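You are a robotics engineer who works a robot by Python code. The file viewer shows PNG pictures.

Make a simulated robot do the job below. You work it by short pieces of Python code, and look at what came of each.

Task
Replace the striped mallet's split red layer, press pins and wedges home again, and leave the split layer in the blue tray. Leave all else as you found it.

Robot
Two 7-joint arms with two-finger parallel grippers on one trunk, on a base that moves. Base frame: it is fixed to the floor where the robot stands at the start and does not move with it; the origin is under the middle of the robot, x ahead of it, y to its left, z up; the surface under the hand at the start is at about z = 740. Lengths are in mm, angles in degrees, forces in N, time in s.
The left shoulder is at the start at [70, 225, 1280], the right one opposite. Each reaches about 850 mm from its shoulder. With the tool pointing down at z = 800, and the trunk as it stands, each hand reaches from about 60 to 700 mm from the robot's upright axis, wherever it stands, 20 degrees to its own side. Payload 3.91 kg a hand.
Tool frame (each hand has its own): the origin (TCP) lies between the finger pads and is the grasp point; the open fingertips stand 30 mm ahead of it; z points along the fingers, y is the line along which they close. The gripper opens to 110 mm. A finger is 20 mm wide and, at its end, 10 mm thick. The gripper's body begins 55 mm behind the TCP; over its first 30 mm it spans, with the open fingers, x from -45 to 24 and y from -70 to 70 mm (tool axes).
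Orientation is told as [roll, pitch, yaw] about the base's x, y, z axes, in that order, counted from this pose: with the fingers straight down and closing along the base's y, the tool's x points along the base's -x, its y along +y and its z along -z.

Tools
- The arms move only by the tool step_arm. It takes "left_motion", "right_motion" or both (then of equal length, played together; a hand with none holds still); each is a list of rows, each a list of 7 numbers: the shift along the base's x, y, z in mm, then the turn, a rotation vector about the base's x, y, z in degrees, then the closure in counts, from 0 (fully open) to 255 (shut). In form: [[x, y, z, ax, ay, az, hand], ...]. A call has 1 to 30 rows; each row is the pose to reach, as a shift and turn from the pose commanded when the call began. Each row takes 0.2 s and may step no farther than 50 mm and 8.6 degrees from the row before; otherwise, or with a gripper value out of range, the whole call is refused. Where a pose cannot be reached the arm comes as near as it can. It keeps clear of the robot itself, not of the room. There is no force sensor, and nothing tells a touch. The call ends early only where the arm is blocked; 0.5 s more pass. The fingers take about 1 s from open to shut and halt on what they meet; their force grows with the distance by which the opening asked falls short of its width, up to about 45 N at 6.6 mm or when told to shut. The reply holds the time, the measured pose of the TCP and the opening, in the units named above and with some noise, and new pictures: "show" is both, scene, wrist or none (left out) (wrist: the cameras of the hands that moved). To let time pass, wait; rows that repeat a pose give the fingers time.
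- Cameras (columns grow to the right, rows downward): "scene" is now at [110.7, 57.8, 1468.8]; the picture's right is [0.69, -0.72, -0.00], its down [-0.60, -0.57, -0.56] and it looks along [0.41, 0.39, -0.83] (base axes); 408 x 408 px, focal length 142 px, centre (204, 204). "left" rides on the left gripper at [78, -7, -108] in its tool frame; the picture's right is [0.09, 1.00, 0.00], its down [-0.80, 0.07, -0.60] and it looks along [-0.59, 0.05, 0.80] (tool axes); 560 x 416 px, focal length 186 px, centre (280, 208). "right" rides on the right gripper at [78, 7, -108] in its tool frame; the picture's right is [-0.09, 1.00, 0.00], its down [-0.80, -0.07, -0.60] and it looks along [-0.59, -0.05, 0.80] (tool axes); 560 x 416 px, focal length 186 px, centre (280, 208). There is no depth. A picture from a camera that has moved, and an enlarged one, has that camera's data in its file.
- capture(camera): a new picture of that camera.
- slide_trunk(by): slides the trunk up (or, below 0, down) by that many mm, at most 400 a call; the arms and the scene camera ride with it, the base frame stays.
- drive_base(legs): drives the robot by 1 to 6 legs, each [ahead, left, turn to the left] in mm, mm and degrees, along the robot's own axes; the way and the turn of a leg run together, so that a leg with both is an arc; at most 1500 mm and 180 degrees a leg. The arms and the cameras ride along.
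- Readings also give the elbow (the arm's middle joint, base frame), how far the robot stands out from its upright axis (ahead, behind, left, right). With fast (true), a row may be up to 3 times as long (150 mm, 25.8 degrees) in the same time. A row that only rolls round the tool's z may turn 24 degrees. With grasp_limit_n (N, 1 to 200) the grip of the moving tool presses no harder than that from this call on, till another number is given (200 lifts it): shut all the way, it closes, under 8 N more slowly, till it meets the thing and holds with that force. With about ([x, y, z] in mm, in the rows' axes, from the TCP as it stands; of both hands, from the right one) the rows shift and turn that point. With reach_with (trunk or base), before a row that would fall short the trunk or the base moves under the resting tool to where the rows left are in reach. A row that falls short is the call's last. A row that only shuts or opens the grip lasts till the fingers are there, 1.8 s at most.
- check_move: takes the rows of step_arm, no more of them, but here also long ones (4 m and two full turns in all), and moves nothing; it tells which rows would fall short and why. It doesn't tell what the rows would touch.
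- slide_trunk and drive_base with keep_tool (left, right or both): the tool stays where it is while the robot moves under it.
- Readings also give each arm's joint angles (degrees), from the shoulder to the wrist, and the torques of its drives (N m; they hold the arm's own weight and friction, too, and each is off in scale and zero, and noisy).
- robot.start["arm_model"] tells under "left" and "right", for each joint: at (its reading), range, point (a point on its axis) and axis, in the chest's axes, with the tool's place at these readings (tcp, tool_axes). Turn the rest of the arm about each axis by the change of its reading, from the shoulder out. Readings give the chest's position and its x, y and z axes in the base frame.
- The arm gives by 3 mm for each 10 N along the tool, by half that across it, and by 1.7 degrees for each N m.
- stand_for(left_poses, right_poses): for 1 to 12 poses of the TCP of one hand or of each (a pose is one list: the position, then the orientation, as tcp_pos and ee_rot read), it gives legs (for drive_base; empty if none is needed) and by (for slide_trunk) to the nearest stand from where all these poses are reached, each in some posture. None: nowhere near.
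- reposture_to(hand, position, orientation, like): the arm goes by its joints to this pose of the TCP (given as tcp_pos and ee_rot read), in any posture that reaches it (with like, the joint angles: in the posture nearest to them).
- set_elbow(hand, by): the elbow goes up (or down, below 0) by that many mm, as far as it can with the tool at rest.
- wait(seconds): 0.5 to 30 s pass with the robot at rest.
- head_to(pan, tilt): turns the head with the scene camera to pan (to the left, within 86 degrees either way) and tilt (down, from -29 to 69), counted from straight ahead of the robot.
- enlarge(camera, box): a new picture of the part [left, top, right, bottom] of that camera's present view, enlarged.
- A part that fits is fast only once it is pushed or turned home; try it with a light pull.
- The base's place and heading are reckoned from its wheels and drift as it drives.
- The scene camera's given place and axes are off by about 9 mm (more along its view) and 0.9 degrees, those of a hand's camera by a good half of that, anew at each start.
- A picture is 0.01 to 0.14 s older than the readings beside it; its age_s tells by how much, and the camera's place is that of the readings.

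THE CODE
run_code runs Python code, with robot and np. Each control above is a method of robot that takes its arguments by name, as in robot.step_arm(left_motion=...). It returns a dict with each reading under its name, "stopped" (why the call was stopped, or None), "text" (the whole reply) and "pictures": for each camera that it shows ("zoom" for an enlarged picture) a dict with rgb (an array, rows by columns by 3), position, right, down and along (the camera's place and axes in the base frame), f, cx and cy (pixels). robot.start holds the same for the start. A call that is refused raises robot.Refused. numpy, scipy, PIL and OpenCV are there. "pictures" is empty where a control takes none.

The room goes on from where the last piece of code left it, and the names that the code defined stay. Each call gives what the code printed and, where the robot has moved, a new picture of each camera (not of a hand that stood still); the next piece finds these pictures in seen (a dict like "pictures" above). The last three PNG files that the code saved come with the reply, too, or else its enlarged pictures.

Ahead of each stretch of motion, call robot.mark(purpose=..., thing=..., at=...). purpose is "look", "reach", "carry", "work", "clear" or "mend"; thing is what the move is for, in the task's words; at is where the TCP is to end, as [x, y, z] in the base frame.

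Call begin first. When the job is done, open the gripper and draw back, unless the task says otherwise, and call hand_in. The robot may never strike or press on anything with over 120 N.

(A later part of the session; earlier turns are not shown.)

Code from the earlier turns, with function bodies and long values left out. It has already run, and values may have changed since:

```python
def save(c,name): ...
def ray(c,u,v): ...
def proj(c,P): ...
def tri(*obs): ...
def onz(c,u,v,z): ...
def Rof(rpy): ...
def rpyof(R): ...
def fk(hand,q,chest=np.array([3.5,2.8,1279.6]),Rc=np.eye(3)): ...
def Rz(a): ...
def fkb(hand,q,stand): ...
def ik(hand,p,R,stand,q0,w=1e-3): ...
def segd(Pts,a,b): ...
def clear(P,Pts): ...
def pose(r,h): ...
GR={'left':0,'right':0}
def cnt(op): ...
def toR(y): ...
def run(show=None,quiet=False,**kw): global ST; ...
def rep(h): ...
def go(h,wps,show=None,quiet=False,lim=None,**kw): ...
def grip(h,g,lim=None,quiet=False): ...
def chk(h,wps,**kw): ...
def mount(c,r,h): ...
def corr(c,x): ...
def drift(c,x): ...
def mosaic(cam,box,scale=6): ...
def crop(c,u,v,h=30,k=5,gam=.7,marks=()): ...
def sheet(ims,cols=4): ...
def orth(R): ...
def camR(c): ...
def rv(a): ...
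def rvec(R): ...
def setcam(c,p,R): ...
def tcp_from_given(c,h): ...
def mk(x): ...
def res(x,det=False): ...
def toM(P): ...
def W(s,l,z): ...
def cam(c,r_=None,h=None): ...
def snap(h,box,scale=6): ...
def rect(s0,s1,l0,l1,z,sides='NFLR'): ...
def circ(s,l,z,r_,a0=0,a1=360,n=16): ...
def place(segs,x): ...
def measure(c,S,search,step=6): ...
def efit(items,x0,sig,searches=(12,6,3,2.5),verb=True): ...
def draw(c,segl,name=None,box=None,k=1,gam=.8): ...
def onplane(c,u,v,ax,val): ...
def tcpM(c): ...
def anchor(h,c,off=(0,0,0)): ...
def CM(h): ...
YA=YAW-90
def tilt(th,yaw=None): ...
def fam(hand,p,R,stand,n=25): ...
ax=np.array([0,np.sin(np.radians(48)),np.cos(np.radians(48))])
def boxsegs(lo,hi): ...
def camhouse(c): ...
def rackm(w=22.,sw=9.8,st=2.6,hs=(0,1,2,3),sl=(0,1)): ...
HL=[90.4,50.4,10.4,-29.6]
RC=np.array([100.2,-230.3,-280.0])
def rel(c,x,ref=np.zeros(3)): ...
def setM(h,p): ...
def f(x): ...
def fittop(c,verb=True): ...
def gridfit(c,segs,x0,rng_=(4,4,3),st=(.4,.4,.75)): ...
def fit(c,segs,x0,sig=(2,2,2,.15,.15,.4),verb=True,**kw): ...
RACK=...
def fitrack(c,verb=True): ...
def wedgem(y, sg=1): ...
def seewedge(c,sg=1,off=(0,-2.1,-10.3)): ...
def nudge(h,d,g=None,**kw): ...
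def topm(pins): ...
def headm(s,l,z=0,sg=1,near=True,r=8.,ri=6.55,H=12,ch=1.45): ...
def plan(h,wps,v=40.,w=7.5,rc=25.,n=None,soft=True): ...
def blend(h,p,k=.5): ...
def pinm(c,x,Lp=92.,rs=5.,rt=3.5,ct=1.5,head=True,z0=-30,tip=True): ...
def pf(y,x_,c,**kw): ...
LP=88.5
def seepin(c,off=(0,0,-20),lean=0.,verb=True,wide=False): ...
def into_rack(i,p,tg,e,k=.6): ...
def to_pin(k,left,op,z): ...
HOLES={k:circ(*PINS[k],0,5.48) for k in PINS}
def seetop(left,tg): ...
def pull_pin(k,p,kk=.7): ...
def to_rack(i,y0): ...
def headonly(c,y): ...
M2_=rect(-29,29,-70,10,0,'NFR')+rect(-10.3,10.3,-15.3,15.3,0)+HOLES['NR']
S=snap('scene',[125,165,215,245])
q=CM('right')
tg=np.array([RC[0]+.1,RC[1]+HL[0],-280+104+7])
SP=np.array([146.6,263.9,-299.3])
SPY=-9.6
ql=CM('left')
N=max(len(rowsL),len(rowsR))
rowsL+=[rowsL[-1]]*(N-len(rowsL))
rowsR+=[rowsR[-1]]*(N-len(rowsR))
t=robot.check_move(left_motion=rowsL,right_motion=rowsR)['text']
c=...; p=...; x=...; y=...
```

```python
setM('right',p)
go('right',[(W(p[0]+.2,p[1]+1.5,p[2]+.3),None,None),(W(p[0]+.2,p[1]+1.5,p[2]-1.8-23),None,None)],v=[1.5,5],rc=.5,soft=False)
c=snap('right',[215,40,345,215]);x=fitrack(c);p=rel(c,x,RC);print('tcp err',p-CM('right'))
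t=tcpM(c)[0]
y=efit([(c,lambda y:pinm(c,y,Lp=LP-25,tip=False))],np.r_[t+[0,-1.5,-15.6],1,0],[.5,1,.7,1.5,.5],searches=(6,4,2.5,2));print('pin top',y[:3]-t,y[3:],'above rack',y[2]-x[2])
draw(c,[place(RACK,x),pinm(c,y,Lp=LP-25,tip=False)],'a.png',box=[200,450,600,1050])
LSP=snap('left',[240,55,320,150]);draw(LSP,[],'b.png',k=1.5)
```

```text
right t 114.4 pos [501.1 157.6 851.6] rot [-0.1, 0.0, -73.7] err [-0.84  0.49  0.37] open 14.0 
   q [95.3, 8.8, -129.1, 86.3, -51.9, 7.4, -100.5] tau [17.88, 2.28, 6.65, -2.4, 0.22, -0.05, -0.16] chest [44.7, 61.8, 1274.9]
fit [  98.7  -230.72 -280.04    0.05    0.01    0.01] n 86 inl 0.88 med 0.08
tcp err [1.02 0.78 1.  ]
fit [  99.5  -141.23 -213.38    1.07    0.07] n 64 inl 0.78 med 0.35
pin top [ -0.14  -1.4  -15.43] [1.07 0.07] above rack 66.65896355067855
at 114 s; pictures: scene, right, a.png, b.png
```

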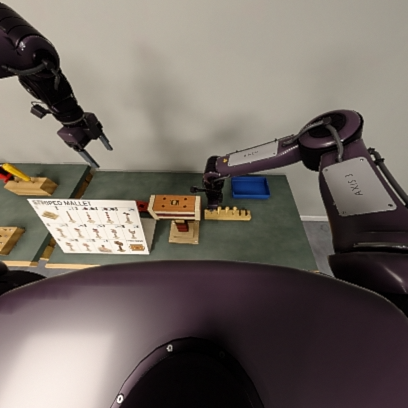

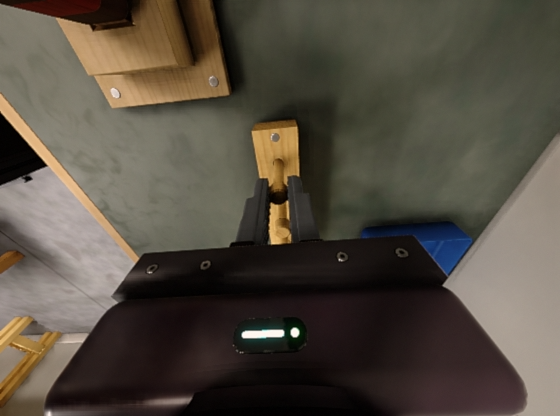

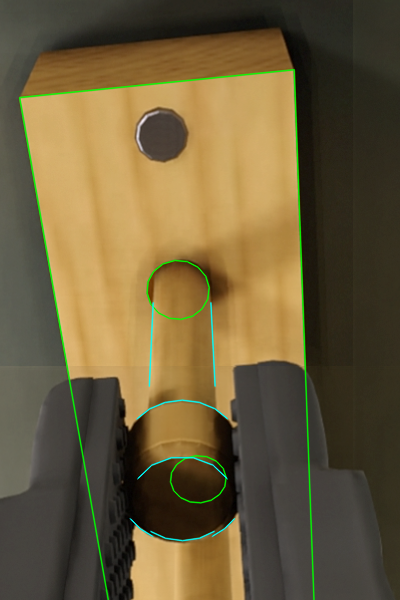

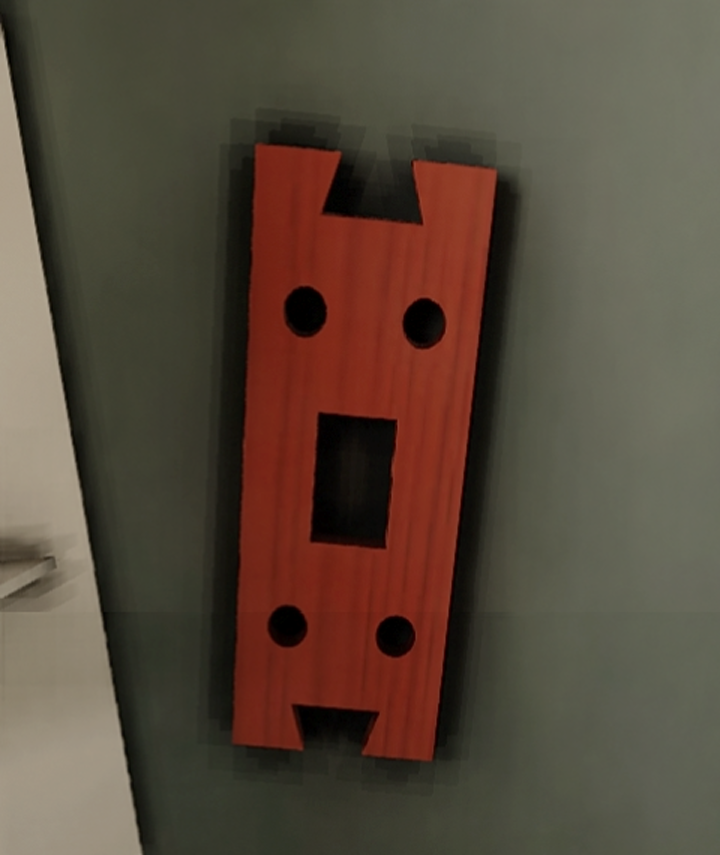

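```python
blend('right',p,.5);q=CM('right')
robot.mark(purpose='clear',thing="last pin in the rack",at=W(q[0],q[1],q[2]+40).tolist())
grip('right',cnt(28),quiet=True)
tg=np.array([0,0,44.])
robot.mark(purpose='reach',thing="orange top layer",at=W(0,0,20).tolist())
go('right',[(W(q[0],q[1],-120),None,None),(W(90,-135,80),None,cnt(60)),(W(0,0,80),YA,cnt(76)),(W(*tg),None,None)],v=[42,42,42,25],rc=[30,40,25])
PINS={'NL':(-15.1,36.8),'FL':(15.1,36.8),'NR':(-15.1,-36.8),'FR':(15.1,-36.8)}
def layerm(dove=True,y=(29,70,10.3,15.3,15.1,36.8,5.48,8.6,12.3,56.5)):
    w,L,tw,tl,ps,pl,pr,d0,d1,dl=y
    S=rect(-w,w,-L,L,0,'NF')+rect(-tw,tw,-tl,tl,0)
    for a in (-1,1):
        for b in (-1,1): S+=circ(a*ps,b*pl,0,pr)
        if dove: S+=[[(-w,a*L,0),(-d0,a*L,0)],[(w,a*L,0),(d0,a*L,0)],[(-d0,a*L,0),(-d1,a*dl,0)],[(d0,a*L,0),(d1,a*dl,0)],[(-d1,a*dl,0),(d1,a*dl,0)]]
        else: S+=[[(-w,a*L,0),(w,a*L,0)]]
    return S
c=snap('right',[190,25,370,250]);x=fit(c,layerm(False),np.zeros(6),sig=(2,2,2,.15,.15,.5));p=rel(c,x);print(p,p-tg,tcpM(c)[1])
y=efit([(c,lambda y:place(layerm(False,[29,*y[6:12],0,0,0]),y[:6]))],np.r_[x,70,10.3,15.3,15.1,36.8,5.48],[1,1,1,.15,.15,.3]+[.3]*6,searches=(3,2))
draw(c,[place(layerm(False),x)],'a.png',k=.8);CT0=c
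```

```text
right t 118.6 pos [ 365.1  262.9 1096.5] rot [-0.1, 0.0, -73.6] err [-1.05 -0.22  2.36] open 75.9 
   q [123.0, -3.3, -104.7, 98.6, -67.9, 29.9, -75.4] tau [13.46, 7.15, 6.87, -4.86, 0.18, 0.07, -0.2] chest [44.4, 63.3, 1275.6]
fit [-0.38 -0.54 -0.18 -0.61 -0.08  0.17] n 363 inl 0.88 med 0.41
[-1.02  1.2  45.97] [-1.02  1.2   1.97] [ -0.15   0.06 -90.1 ]
fit [-0.38 -0.57 -0.26 -0.62 -0.07  0.17 70.01 10.39 15.39 15.08 36.91  5.44] n 359 inl 0.93 med 0.22
at 119 s; pictures: scene, right, a.png
```

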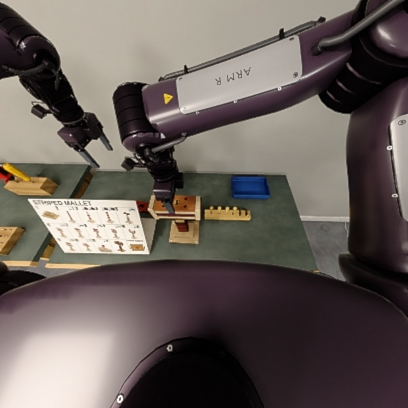

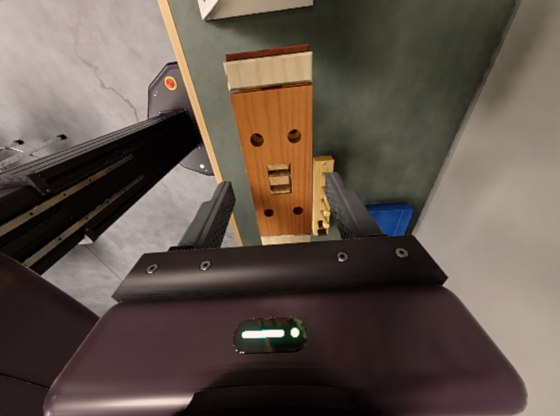

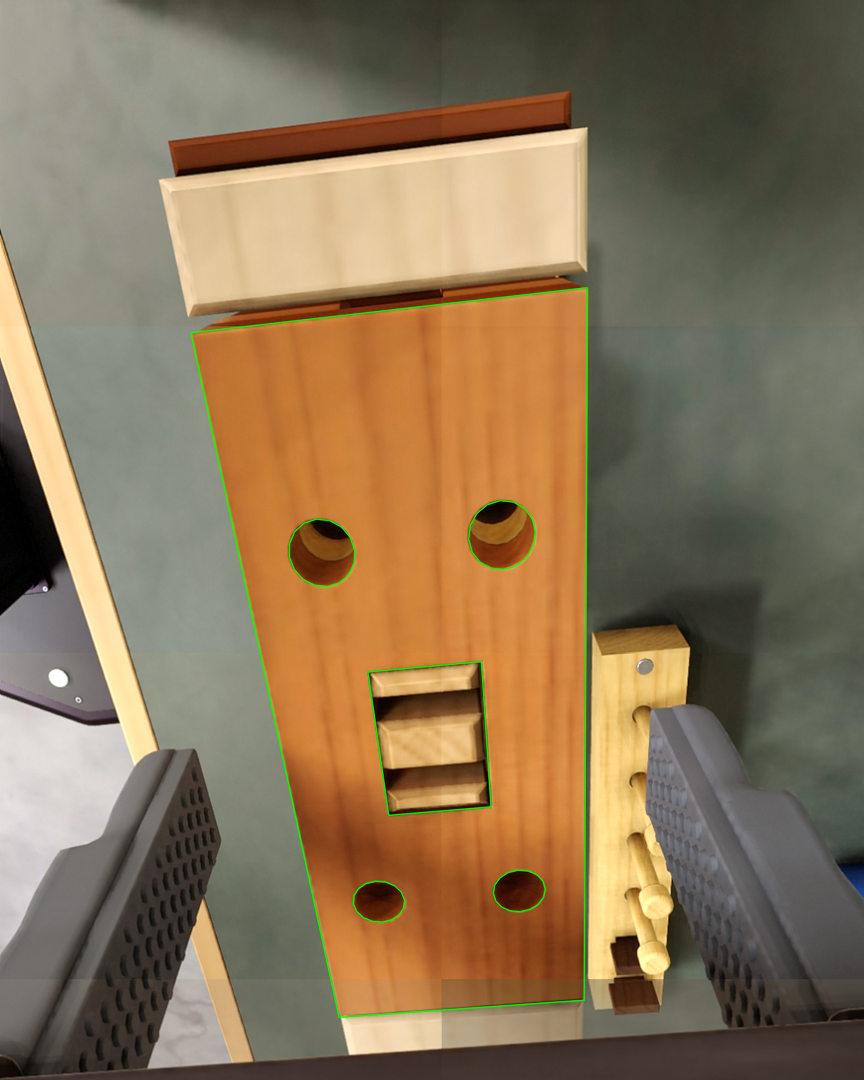

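```python
def layerm(dove=True,y=(29,70,10.39,15.39,15.08,36.9,5.44,8.6,12.3,56.5)):
    w,L,tw,tl,ps,pl,pr,d0,d1,dl=y
    S=rect(-w,w,-L,L,0,'NF')+rect(-tw,tw,-tl,tl,0)
    for a in (-1,1):
        for b in (-1,1): S+=circ(a*ps,b*pl,0,pr)
        if dove: S+=[[(-w,a*L,0),(-d0,a*L,0)],[(w,a*L,0),(d0,a*L,0)],[(-d0,a*L,0),(-d1,a*dl,0)],[(d0,a*L,0),(d1,a*dl,0)],[(-d1,a*dl,0),(d1,a*dl,0)]]
        else: S+=[[(-w,a*L,0),(w,a*L,0)]]
    return S
def inhand(c,dove=True,off=(0,0,-20),verb=True,rot=(0,0,0)):
    t,r_=tcpM(c)
    x=fit(c,layerm(dove),np.r_[t+off,np.array(rot)+[0,0,r_[2]+90]],sig=(1,2,2,.5,.3,.3),rng_=(1.2,3,3),verb=verb)
    print('layer in hand',x[:3]-t,'tilt',x[3:5],'yaw',x[5],'hand yaw',r_[2]+90);return x
blend('right',p,.7);tg=np.array([0,0,20.])
go('right',[(W(*tg),YA+.15,cnt(70))],n=5,quiet=True)
c=snap('right',[190,10,370,250]);x=fit(c,layerm(False),np.zeros(6),sig=(2,2,2,.3,.15,.5));p=rel(c,x);print(p,p-tg)
if abs(p[2]-20)<2.2 and abs(p[0])<1.6:
    blend('right',p,.6)
    go('right',[(W(*tg),None,255)],n=1,quiet=True);grip('right',255)
    robot.mark(purpose='carry',thing="orange top layer to the table",at=W(-105,-260,-279).tolist())
    go('right',[(W(0,0,52),None,None)],n=6)
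    c=snap('right',[170,10,390,250]);xh=inhand(c,False)
    draw(c,[place(layerm(False),xh)],'a.png',k=.7);draw(snap('scene',[135,165,215,245]),[],'b.png',k=1.5)
```

```text
fit [ 0.38  0.17 -0.72 -0.38 -0.11  0.17] n 369 inl 0.90 med 0.29
[-0.91  0.18 20.17] [-0.91  0.18  0.17]
right t 121.4 pos [ 365.7  263.3 1069.6] rot [-0.2, -0.2, -73.6] err [-0.45  0.18 -0.54] open 56.7 
   q [120.4, -4.3, -106.8, 98.6, -66.4, 26.9, -74.8] tau [14.19, 6.54, 7.25, -4.61, 0.08, 0.1, -0.17] chest [44.6, 63.2, 1275.6]
right t 123.0 pos [ 366.1  264.8 1101.7] rot [-0.2, -0.2, -73.6] err [-0.05  1.68 -0.44] open 56.7 
   q [123.6, -3.4, -104.3, 98.0, -68.8, 30.7, -75.9] tau [14.39, 6.7, 7.23, -4.65, 0.0, 0.14, -0.12] chest [44.6, 63.2, 1275.6]
fit [ 0.67  0.97 32.43 -0.41  0.01  0.16] n 365 inl 0.79 med 0.39
layer in hand [ -0.1   -0.28 -19.07] tilt [-0.41  0.01] yaw 0.15919687070879346 hand yaw -0.1186070668670709
at 123 s; pictures: scene, right, a.png, b.png
```

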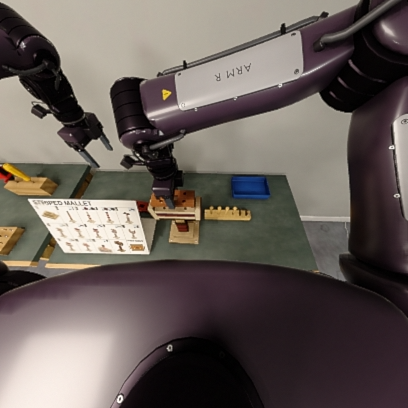

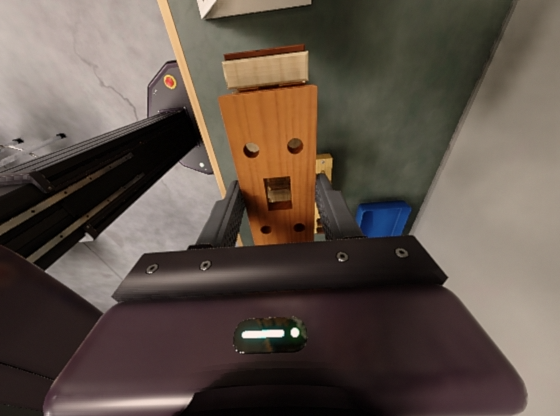

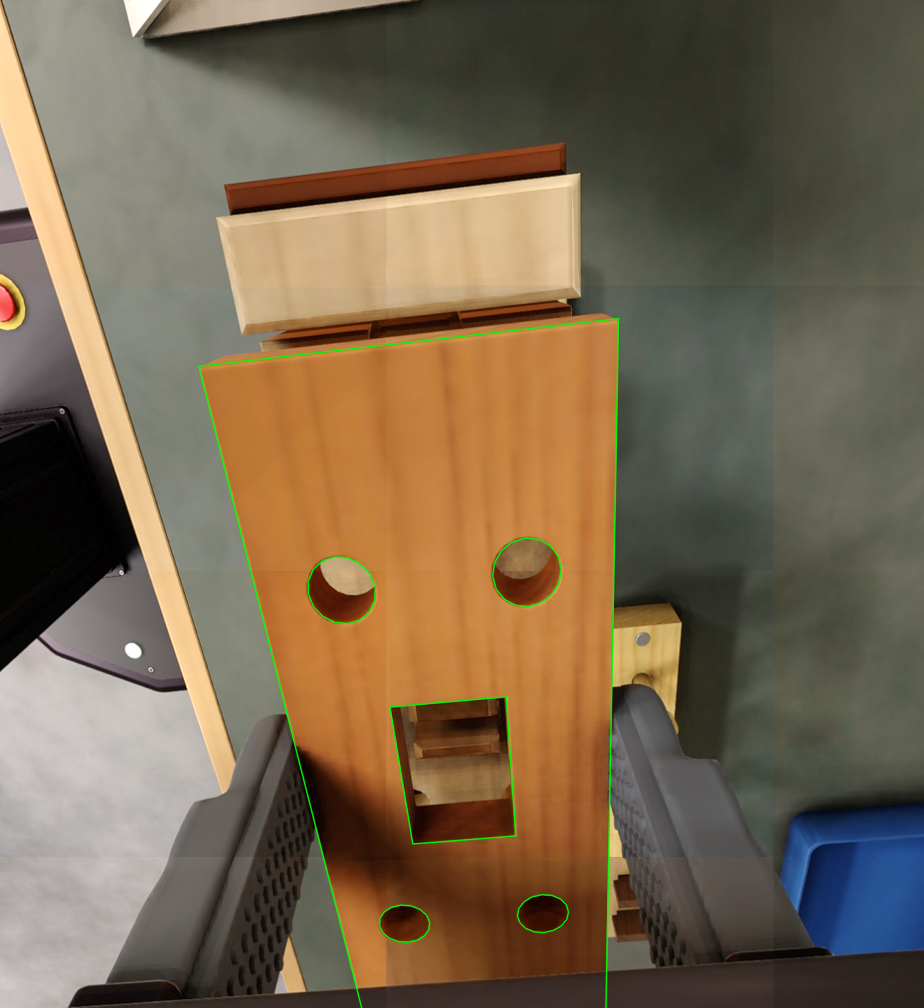

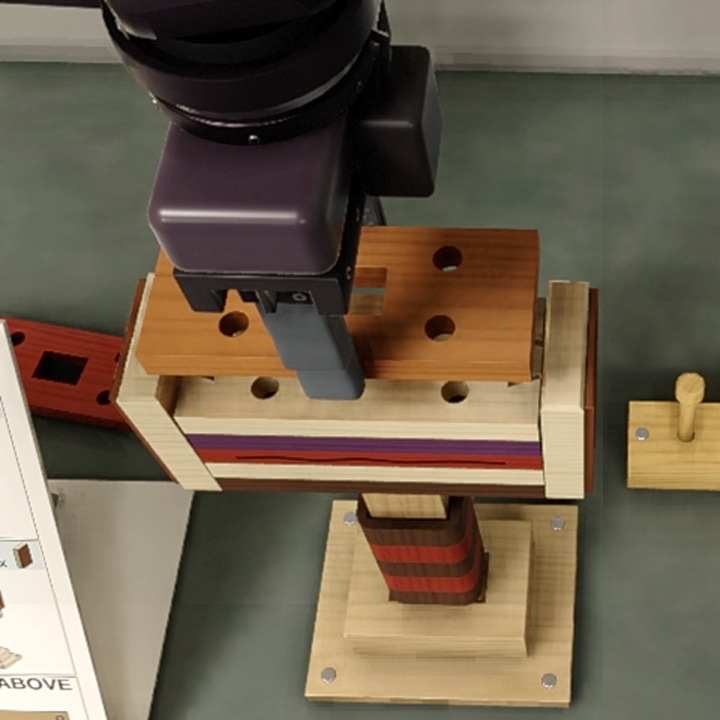

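```python
ZT=-312.5
PARK={'top':(-105,-260),'cream':(-5,-260),'purple':(-105,-420),'capL':(-5,-400),'capR':(-5,-470)}
def carry_out(name,zb,zh=72,via=None):
    """zb: TCP height above the part's underside"""
    s,l=PARK[name];q=CM('right');tg=np.array([s,l,ZT+zb+12])
    wp=[(W(q[0],q[1],max(zh,q[2]+8)),None,None),(W(s,l,max(zh,q[2]+8)),None,None),(W(*tg),None,None)]
    t=robot.check_move(right_motion=plan('right',wp,v=42,rc=[20,70]))['text']
    if 'every row' not in t: print(t);return
    robot.mark(purpose='carry',thing=name+" part to the table",at=W(s,l,ZT+zb).tolist())
    go('right',wp,v=42,rc=[20,70])
    c=snap('right',[170,0,559,250],scale=4);t=tcpM(c)[0];print('believed',t,t-tg)
    return c,t
c,t=carry_out('top',33.07)
x=fit(c,RACK,np.r_[RC,0,0,0]);print('by rack',rel(c,x,RC))
draw(c,[place(RACK,x)],'a.png',k=.7)
```

```text
right hand would fall short: row 8, 9, 10, 11, 12, 13, 14, 15 (row 8: joint 4, 5 at its end (1 is at the shoulder); short by 27.0 mm and 0.0 degrees; another posture of the arm reaches the last pose; with reach_with the robot looks for a place from which the rows are in reach)
Traceback (most recent call last):
  File "code65", line 14, in <module>
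    c,t=carry_out('top',33.07)
    ^^^
TypeError: cannot unpack non-iterable NoneType object
at 123 s; pictures: scene
```

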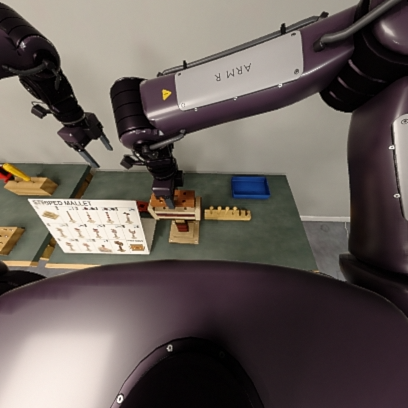

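```python
def outpath(name,zb,zh=72,hov=12):
    s,l=PARK[name];q=CM('right');tg=np.array([s,l,ZT+zb+hov]);z=max(zh,q[2]+8)
    return [(W(q[0],q[1],z),None,None),(W(30,-225,z),None,None),(W(s,l,ZT+zb+90),None,None),(W(*tg),None,None)],tg
PARK={'top':(-95,-260),'cream':(0,-260),'purple':(-95,-420),'capL':(0,-400),'capR':(0,-470)}
for n in PARK:
    wp,tg=outpath(n,33.07 if 'cap' not in n else 89)
    print(n,robot.check_move(right_motion=plan('right',wp,v=42,rc=[20,50,40]))['text'])
```

```text
top every row is in reach
cream every row is in reach
purple every row is in reach
capL every row is in reach
capR every row is in reach
at 123 s; pictures: scene
```

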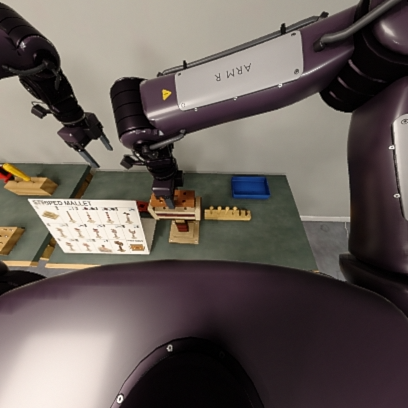

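```python
def carry_out(name,zb,zh=72):
    wp,tg=outpath(name,zb,zh)
    robot.mark(purpose='carry',thing={'top':'orange top layer','cream':'cream layer','purple':'purple layer','capL':'left end cap','capR':'right end cap'}[name]+" to the table",at=W(tg[0],tg[1],tg[2]-12).tolist())
    go('right',wp,v=42,rc=[20,50,40])
    c=snap('right',[170,0,559,250],scale=4);t=tcpM(c)[0];print('believed',t,t-tg)
    return c,t
c,t=carry_out('top',33.07)
x=fit(c,RACK,np.r_[RC,0,0,0]);print('by rack',rel(c,x,RC))
draw(c,[place(RACK,x)],'a.png',k=.7)
```

```text
right t 127.0 pos [349.4 -13.4 781.8] rot [-0.1, -0.2, -73.6] err [ 0.56 -0.25 -0.91] open 56.7 
   q [74.1, 41.1, -125.7, 117.3, -51.8, -30.7, -109.5] tau [11.7, 2.98, 5.56, 3.16, 0.08, 0.14, -0.15] chest [43.8, 61.9, 1276.6]
believed [ -95.04 -260.27 -268.49] [-0.04 -0.27 -1.06]
fit [  98.69 -230.05 -280.08   -0.08    0.11   -0.17] n 88 inl 0.94 med 0.16
by rack [ -93.53 -260.52 -268.41]
at 127 s; pictures: scene, right, a.png
```

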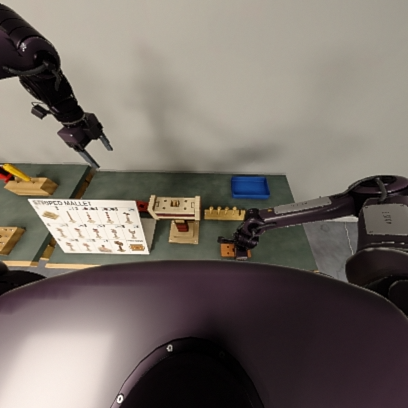

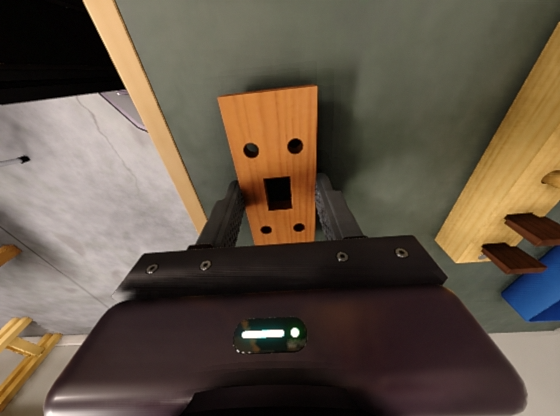

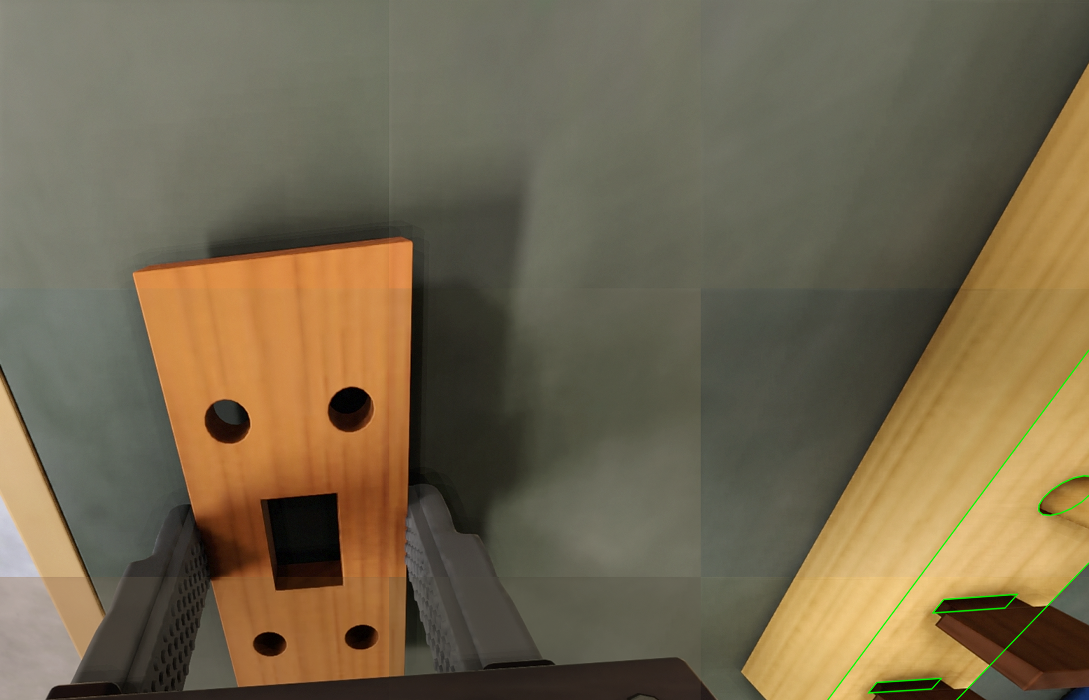

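```python
y=efit([(c,lambda y:place([[(-22.05,-120,y[0]),(-22.05,40,y[0])]],x))],[-32],[3],searches=(8,4,2))
ZT=x[2]+y[0];print('table',ZT)
def setdown(t,zb,op=76,press=.8):
    blend('right',t,.7);q=CM('right')
    go('right',[(W(q[0],q[1],ZT+zb-press),None,None)],n=4)
    grip('right',cnt(op),quiet=True)
    return CM('right')
PK={}
PK['top']=setdown(t,33.07)
c=snap('right',[170,10,390,250]);xh=inhand(c,False);print(tcpM(c)[0],xh)
PKX={'top':xh}
draw(c,[place(layerm(False),xh)],'a.png',k=.5)
```

```text
fit [-32.06] n 40 inl 1.00 med 0.07
table -312.13882037158226
right t 128.0 pos [348.4 -12.8 771.6] rot [0.0, -0.2, -73.6] err [-0.46  0.55  1.33] open 56.7 
   q [72.7, 40.4, -126.1, 115.5, -50.1, -31.1, -110.7] tau [10.55, 2.81, 4.85, 2.61, 0.16, 0.18, -0.35] chest [43.6, 61.8, 1276.7]
fit [ -94.42 -259.67 -297.4    -0.23   -0.14    0.19] n 372 inl 0.80 med 0.46
layer in hand [  0.08   0.02 -17.69] tilt [-0.23 -0.14] yaw 0.18690042399755685 hand yaw -0.10546002832505508
[ -94.49 -259.69 -279.71] [ -94.42 -259.67 -297.4    -0.23   -0.14    0.19]
at 129 s; pictures: scene, right, a.png
```

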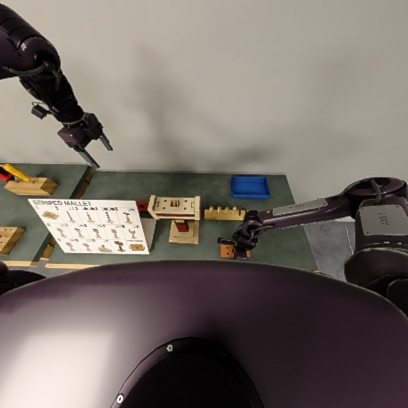

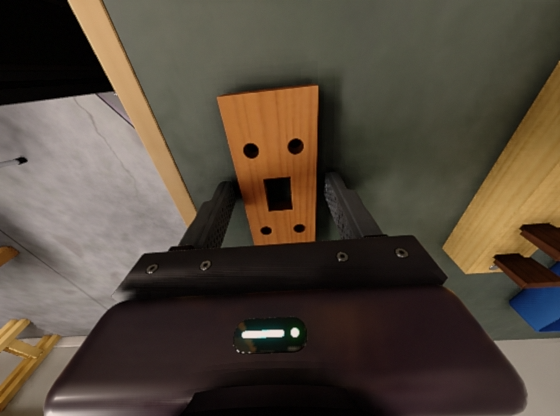

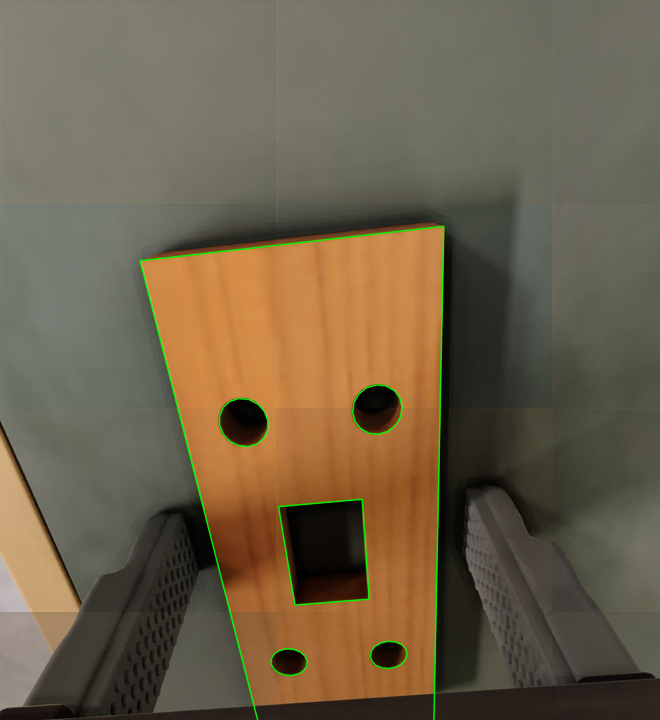

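```python
def back_in(tg,thing,op=76,zh=85,yaw=None,grab=None):
    q=CM('right')
    robot.mark(purpose='reach',thing=thing,at=W(*(tg if grab is None else grab)).tolist())
    z1=max(q[2]+60,ZT+150)
    wp=[(W(q[0],q[1],z1),None,None),(W(30,-225,zh),None,cnt(op)),(W(tg[0],tg[1],zh),yaw,None),(W(*tg),None,None)]
    go('right',wp,v=[42,42,42,25],rc=[30,50,25])
setM('right',PK['top']+[0,0,.5])
tg=np.array([0,-82.5,46.])
back_in(tg,'right end cap',grab=[0,-82.5,5])
c=snap('right',[190,0,370,250]);CR0=c
x=fit(c,layerm(),np.r_[0,0,-14,0,0,0],sig=(2,2,2,.3,.15,.5));p=rel(c,x,[0,0,-14]);print(p,p-tg)
draw(c,[place(layerm(),x)],'a.png',k=.9)
draw(snap('scene',[135,165,215,245]),[],'b.png',k=1.5)
```

```text
right t 132.6 pos [ 388.9  184.6 1098.4] rot [0.0, -0.2, -73.6] err [-0.66  0.59  2.26] open 75.8 
   q [126.6, 10.9, -108.4, 112.9, -65.6, 28.7, -76.6] tau [12.99, 4.28, 6.68, -4.9, 0.19, 0.03, -0.15] chest [43.9, 62.8, 1274.7]
fit [ -1.06  -1.54 -14.04   0.96   0.32  -0.04] n 263 inl 0.66 med 0.39
[  0.49 -80.39  47.6 ] [0.49 2.11 1.6 ]
at 133 s; pictures: scene, right, a.png, b.png
```

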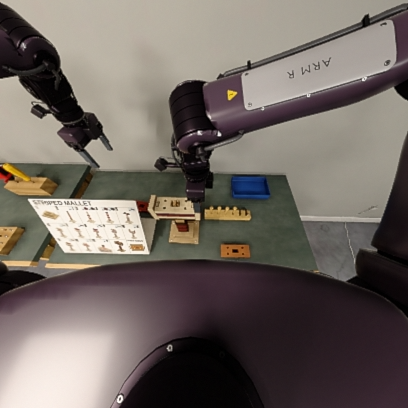

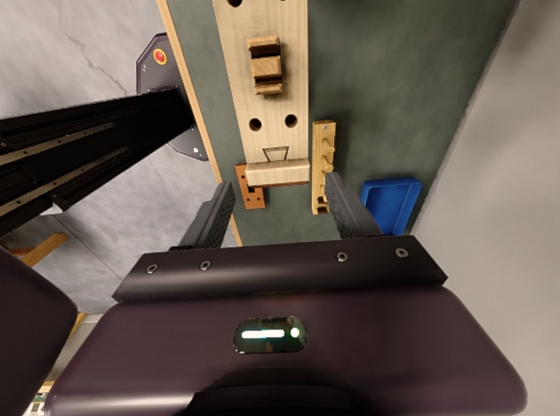

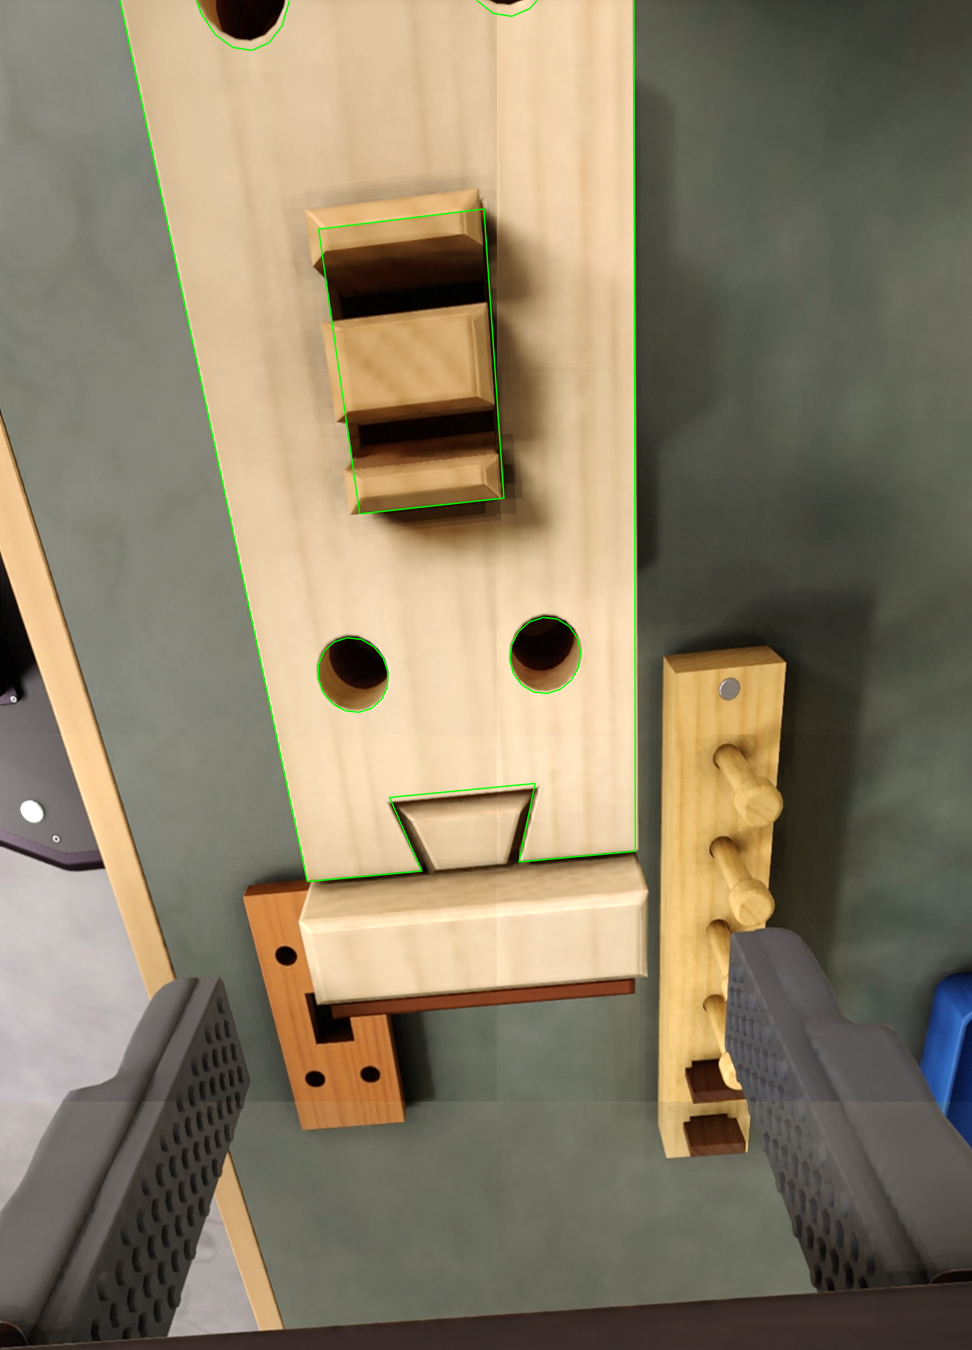

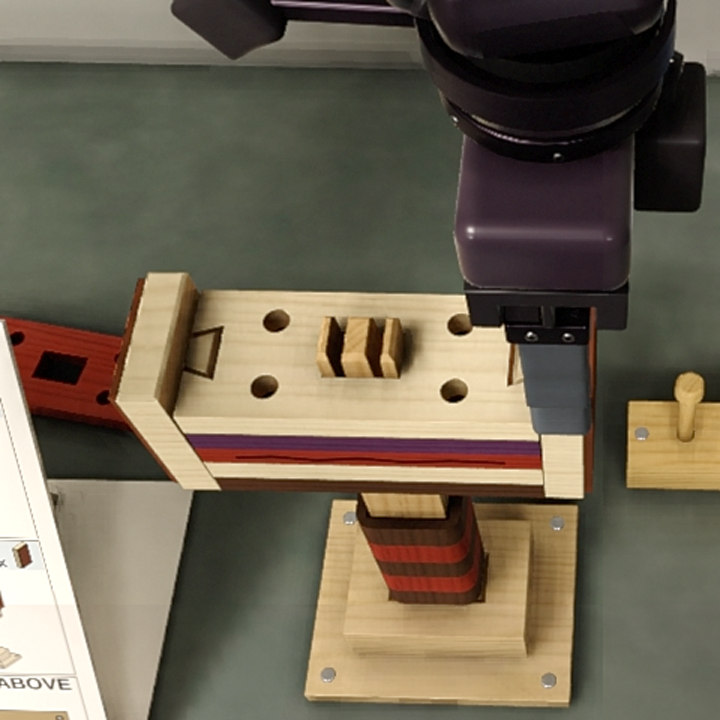

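```python
LY=[29,70,10.39,15.39,15.08,36.9,5.44,8.6,12.3,56.5]
def layerm(dove=True,y=None,hole=True,ends=(-1,1),pins=(-1,1)):
    w,L,tw,tl,ps,pl,pr,d0,d1,dl=LY if y is None else y
    S=rect(-w,w,-L,L,0,'NF')+(rect(-tw,tw,-tl,tl,0) if hole else [])
    for a in (-1,1):
        for b in pins: S+=circ(a*ps,b*pl,0,pr)
    for a in ends:
        if dove: S+=[[(-w,a*L,0),(-d0,a*L,0)],[(w,a*L,0),(d0,a*L,0)],[(-d0,a*L,0),(-d1,a*dl,0)],[(d0,a*L,0),(d1,a*dl,0)],[(-d1,a*dl,0),(d1,a*dl,0)]]
        else: S+=[[(-w,a*L,0),(w,a*L,0)]]
    return S
x=fit(c,layerm(hole=False),np.r_[0,0,-14,0,0,0],sig=(2,2,2,.2,.15,.5))
y=efit([(c,lambda y:place(layerm(y=LY[:7]+list(y[6:9]),hole=False),y[:6]))],np.r_[x,LY[7:]],[1,1,1,.2,.15,.3,.5,.5,.5],searches=(6,4,2))
x=y[:6];LY[7:]=list(y[6:9]);p=rel(c,x,[0,0,-14]);print(p)
def L_(u,v,z,k=.9): return onplane(c,u/k,v/k,2,z+x[2]+14)-x[:3]-[0,0,14]
print('cap inner top',L_(308,921,0),L_(638,898,0),'outer top',L_(325,1000,0),L_(640,972,0))
print('cap low',L_(300,917,-1.5),L_(648,890,-1.5),L_(316,1003,-1.5),L_(647,976,-1.5))
print('face',L_(333,1019,-2),L_(634,994,-2))
print('rib top',L_(410,813,-14),L_(521,803,-14),L_(434,870,-14),L_(506,863,-14),'rib low',L_(396,803,-15.5),L_(532,791,-15.5))
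for z in (0,-1.5): print('tenon',z,[L_(*uv,z) for uv in [(305,212),(478,190),(352,514),(502,497),(322,323),(486,303),(338,422),(493,403),(313,267),(483,246),(345,470),(497,452)]])
print('tenon flat',[L_(*uv,0) for uv in [(322,224),(467,206),(326,253),(470,235),(338,331),(470,316),(349,411),(478,396),(359,481),(486,467),(362,503),(488,489)]])
def capm(sg,y=(29,70.5,88,1.5)):
    """sg=-1 right cap, +1 left cap; own origin: middle of the plate's top"""
    w,a,b,ch=y;h=(b-a)/2
    return rect(-w+ch,w-ch,-h+ch,h-ch,0)+rect(-w,w,-h,h,-ch)
draw(c,[place(layerm(hole=False),x),place(capm(-1),x+[0,-79.25,14,0,0,0])],'a.png',box=[280,820,780,1180],k=2.4)
```

```text
fit [ -1.02  -1.02 -13.6    0.27   0.07   0.08] n 180 inl 0.89 med 0.24
fit [ -1.    -1.   -13.52   0.31   0.1    0.08   8.55  12.6   57.48] n 212 inl 0.93 med 0.16
[  0.43 -80.93  47.09]
cap inner top [-26.91 -71.1    0.  ] [ 27.4  -72.21   0.  ] outer top [-26.9  -86.05  -0.  ] [ 27.7  -85.81   0.  ]
cap low [-28.44 -70.93  -1.5 ] [ 29.22 -71.64  -1.5 ] [-28.93 -87.31  -1.5 ] [ 29.1  -87.53  -1.5 ]
face [-26.66 -91.1   -2.  ] [ 26.9  -91.15  -2.  ]
rib top [ -9.11 -59.58 -14.  ] [  9.65 -59.66 -14.  ] [ -6.32 -69.98 -14.  ] [  6.3 -69.9 -14. ] rib low [-11.39 -58.17 -15.5 ] [ 11.65 -58.32 -15.5 ]
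tenon 0 [array([-10.08,  14.99,   0.  ]), array([ 9.68, 15.02,  0.  ]), array([ -9.81, -14.67,   0.  ]), array([  9.93, -14.61,   0.  ]), array([-10.02,   5.05,   0.  ]), array([9.67, 5.09, 0.  ]), array([-9.86, -4.72,  0.  ]), array([ 9.64, -4.59,  0.  ]), array([-10.1 ,  10.19,   0.  ]), array([ 9.79, 10.21,  0.  ]), array([-9.87, -9.79,  0.  ]), array([ 9.7 , -9.69,  0.  ])]
tenon -1.5 [array([-10.25,  15.15,  -1.5 ]), array([ 9.7 , 15.18, -1.5 ]), array([ -9.98, -14.8 ,  -1.5 ]), array([  9.95, -14.73,  -1.5 ]), array([-10.2 ,   5.12,  -1.5 ]), array([ 9.68,  5.16, -1.5 ]), array([-10.03,  -4.75,  -1.5 ]), array([ 9.66, -4.61, -1.5 ]), array([-10.28,  10.31,  -1.5 ]), array([ 9.81, 10.33, -1.5 ]), array([-10.05,  -9.87,  -1.5 ]), array([ 9.72, -9.76, -1.5 ])]
tenon flat [array([-8.35, 13.8 ,  0.  ]), array([ 8.31, 13.8 ,  0.  ]), array([-8.36, 11.28,  0.  ]), array([ 8.4, 11.3,  0. ]), array([-8.25,  4.13,  0.  ]), array([7.66, 4.07, 0.  ]), array([-8.29, -3.73,  0.  ]), array([ 7.86, -3.71,  0.  ]), array([ -8.28, -11.14,   0.  ]), array([  8.16, -11.15,   0.  ]), array([ -8.3 , -13.57,   0.  ]), array([  8.2 , -13.56,   0.  ])]
at 133 s; pictures: a.png
```

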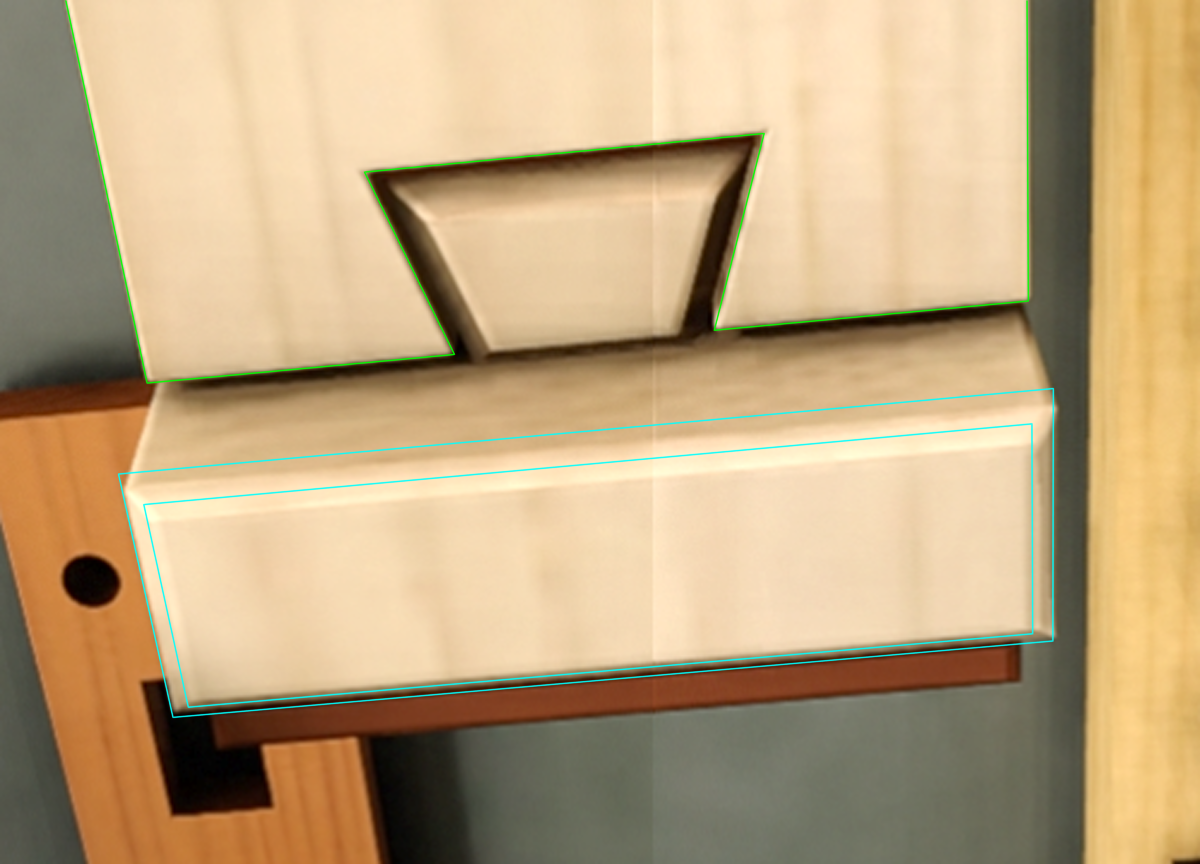

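```python
def capm(sg,inner):
    """own origin: middle of the plate's top. sg=-1 right cap (rib towards +l), +1 left cap. inner: the rib's side faces the camera"""
    S=rect(-27.5,27.5,-6.5,6.5,0,'LR')+[[(-25,sg*11.7,-2),(25,sg*11.7,-2)]]
    if inner:
        S+=[[(a*29,-sg*8,-4),(a*29,-sg*8,-82)] for a in (-1,1)]+[[(-27,-sg*8,-1.5),(27,-sg*8,-1.5)]]
        S+=[[(a*11.6,-sg*21.3,-17),(a*11.6,-sg*21.3,-67)] for a in (-1,1)]+[[(-9,-sg*19.8,-14),(9,-sg*19.8,-14)],[(-10.5,-sg*21.3,-68.5),(10.5,-sg*21.3,-68.5)]]
    return S
blend('right',p,.7);tg=np.array([.1,-82.5,5.])
go('right',[(W(*tg),None,cnt(70))],n=6,quiet=True)
c=snap('right',[190,0,370,250]);x=fit(c,layerm(hole=False),np.r_[0,0,-14,0,0,0],sig=(2,2,2,.2,.15,.5));p=rel(c,x,[0,0,-14]);print(p,p-tg)
if abs(p[1]+82.5)<1.8 and abs(p[0])<1.8:
    blend('right',p,.6)
    go('right',[(W(*tg),None,255)],n=1,quiet=True);grip('right',255)
    robot.mark(purpose='work',thing="slide the right end cap up and out",at=W(tg[0],tg[1],77).tolist())
    go('right',[(W(tg[0],tg[1],77),None,None)],v=12,soft=False)
    c=snap('right',[190,0,370,250]);x=fit(c,layerm(hole=False),np.r_[0,0,-14,0,0,0],sig=(2,2,2,.2,.15,.5));p=rel(c,x,[0,0,-14]);print(p)
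    t=tcpM(c)[0];CR1=c
    draw(c,[place(layerm(hole=False),x),place(capm(-1,True),np.r_[t+[0,3,-5],0,0,0])],'a.png',box=[200,400,900,1500]);draw(snap('scene',[135,155,225,245]),[],'b.png',k=1.5)
```

```text
fit [ -0.73  -0.43 -14.37   0.26   0.19   0.09] n 242 inl 0.93 med 0.23
[  1.99 -83.95   4.74] [ 1.89 -1.45 -0.26]
at 135 s; pictures: scene, right, 783_zoom.png, 784_zoom.png, 785_zoom.png
```

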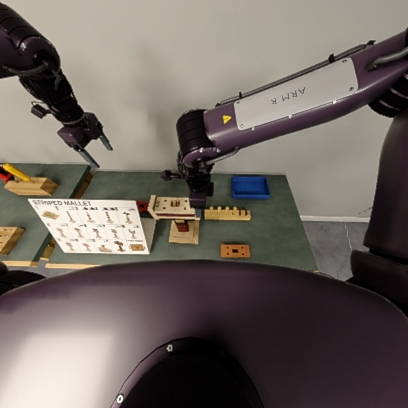

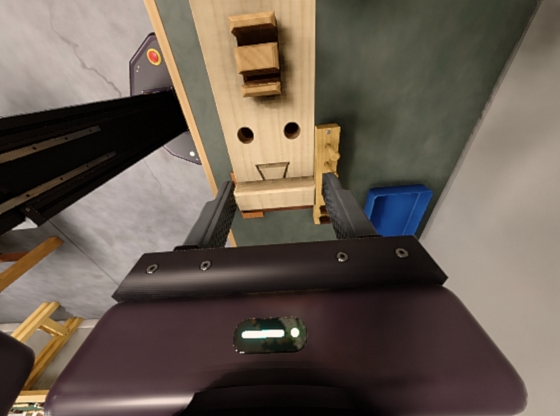

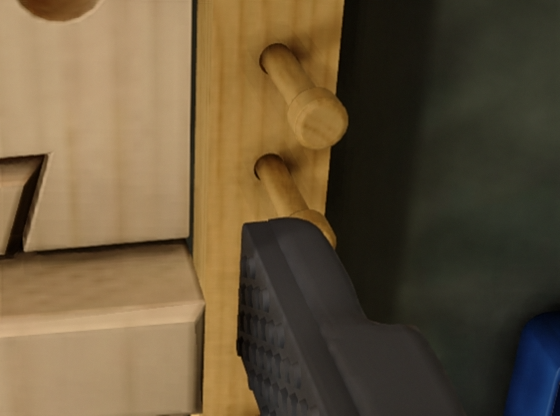

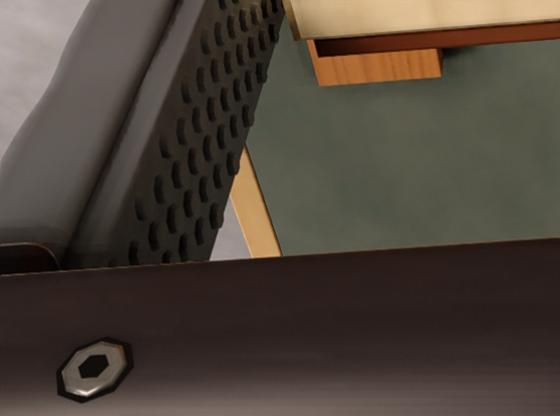

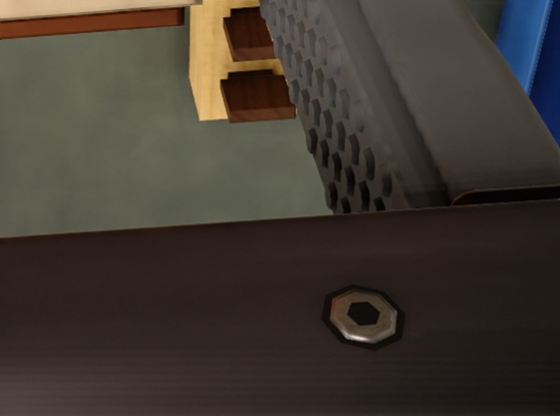

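```python
blend('right',p,.8)
go('right',[(W(*tg),None,cnt(62))],n=1,quiet=True);grip('right',255)
robot.mark(purpose='work',thing="slide the right end cap up and out",at=W(tg[0],tg[1],77).tolist())
go('right',[(W(tg[0],tg[1],77),None,None)],v=12,soft=False)
c=snap('right',[190,0,370,250]);x=fit(c,layerm(hole=False),np.r_[0,0,-14,0,0,0],sig=(2,2,2,.2,.15,.5));p=rel(c,x,[0,0,-14]);print(p)
t=tcpM(c)[0];CR1=c
draw(c,[place(layerm(hole=False),x),place(capm(-1,True),np.r_[t+[0,3,-5],0,0,0])],'a.png',box=[200,600,900,1500]);draw(snap('scene',[135,155,225,245]),[],'b.png',k=1.5)
```

```text
right t 136.2 pos [ 390.3  184.  1054. ] rot [-0.4, -0.2, -73.5] err [ 0.64 -0.03 -1.14] open 57.1 
   q [121.7, 9.5, -111.7, 112.9, -63.2, 22.8, -76.2] tau [14.39, 4.41, 7.11, -4.24, 0.06, 0.06, -0.15] chest [44.0, 62.8, 1274.7]
right t 138.2 pos [ 388.7  183.5 1125.2] rot [-0.4, -0.2, -73.5] err [-0.96 -0.53 -1.94] open 57.1 
   q [129.8, 11.8, -106.5, 112.2, -67.5, 33.1, -77.7] tau [13.83, 5.28, 7.03, -4.96, 0.03, 0.03, -0.13] chest [44.2, 62.7, 1274.4]
fit [ -1.59  -0.74 -14.09   0.43  -0.27  -0.19] n 226 inl 0.82 med 0.41
[  0.51 -81.97  75.23]
at 138 s; pictures: scene, right, a.png, b.png
```

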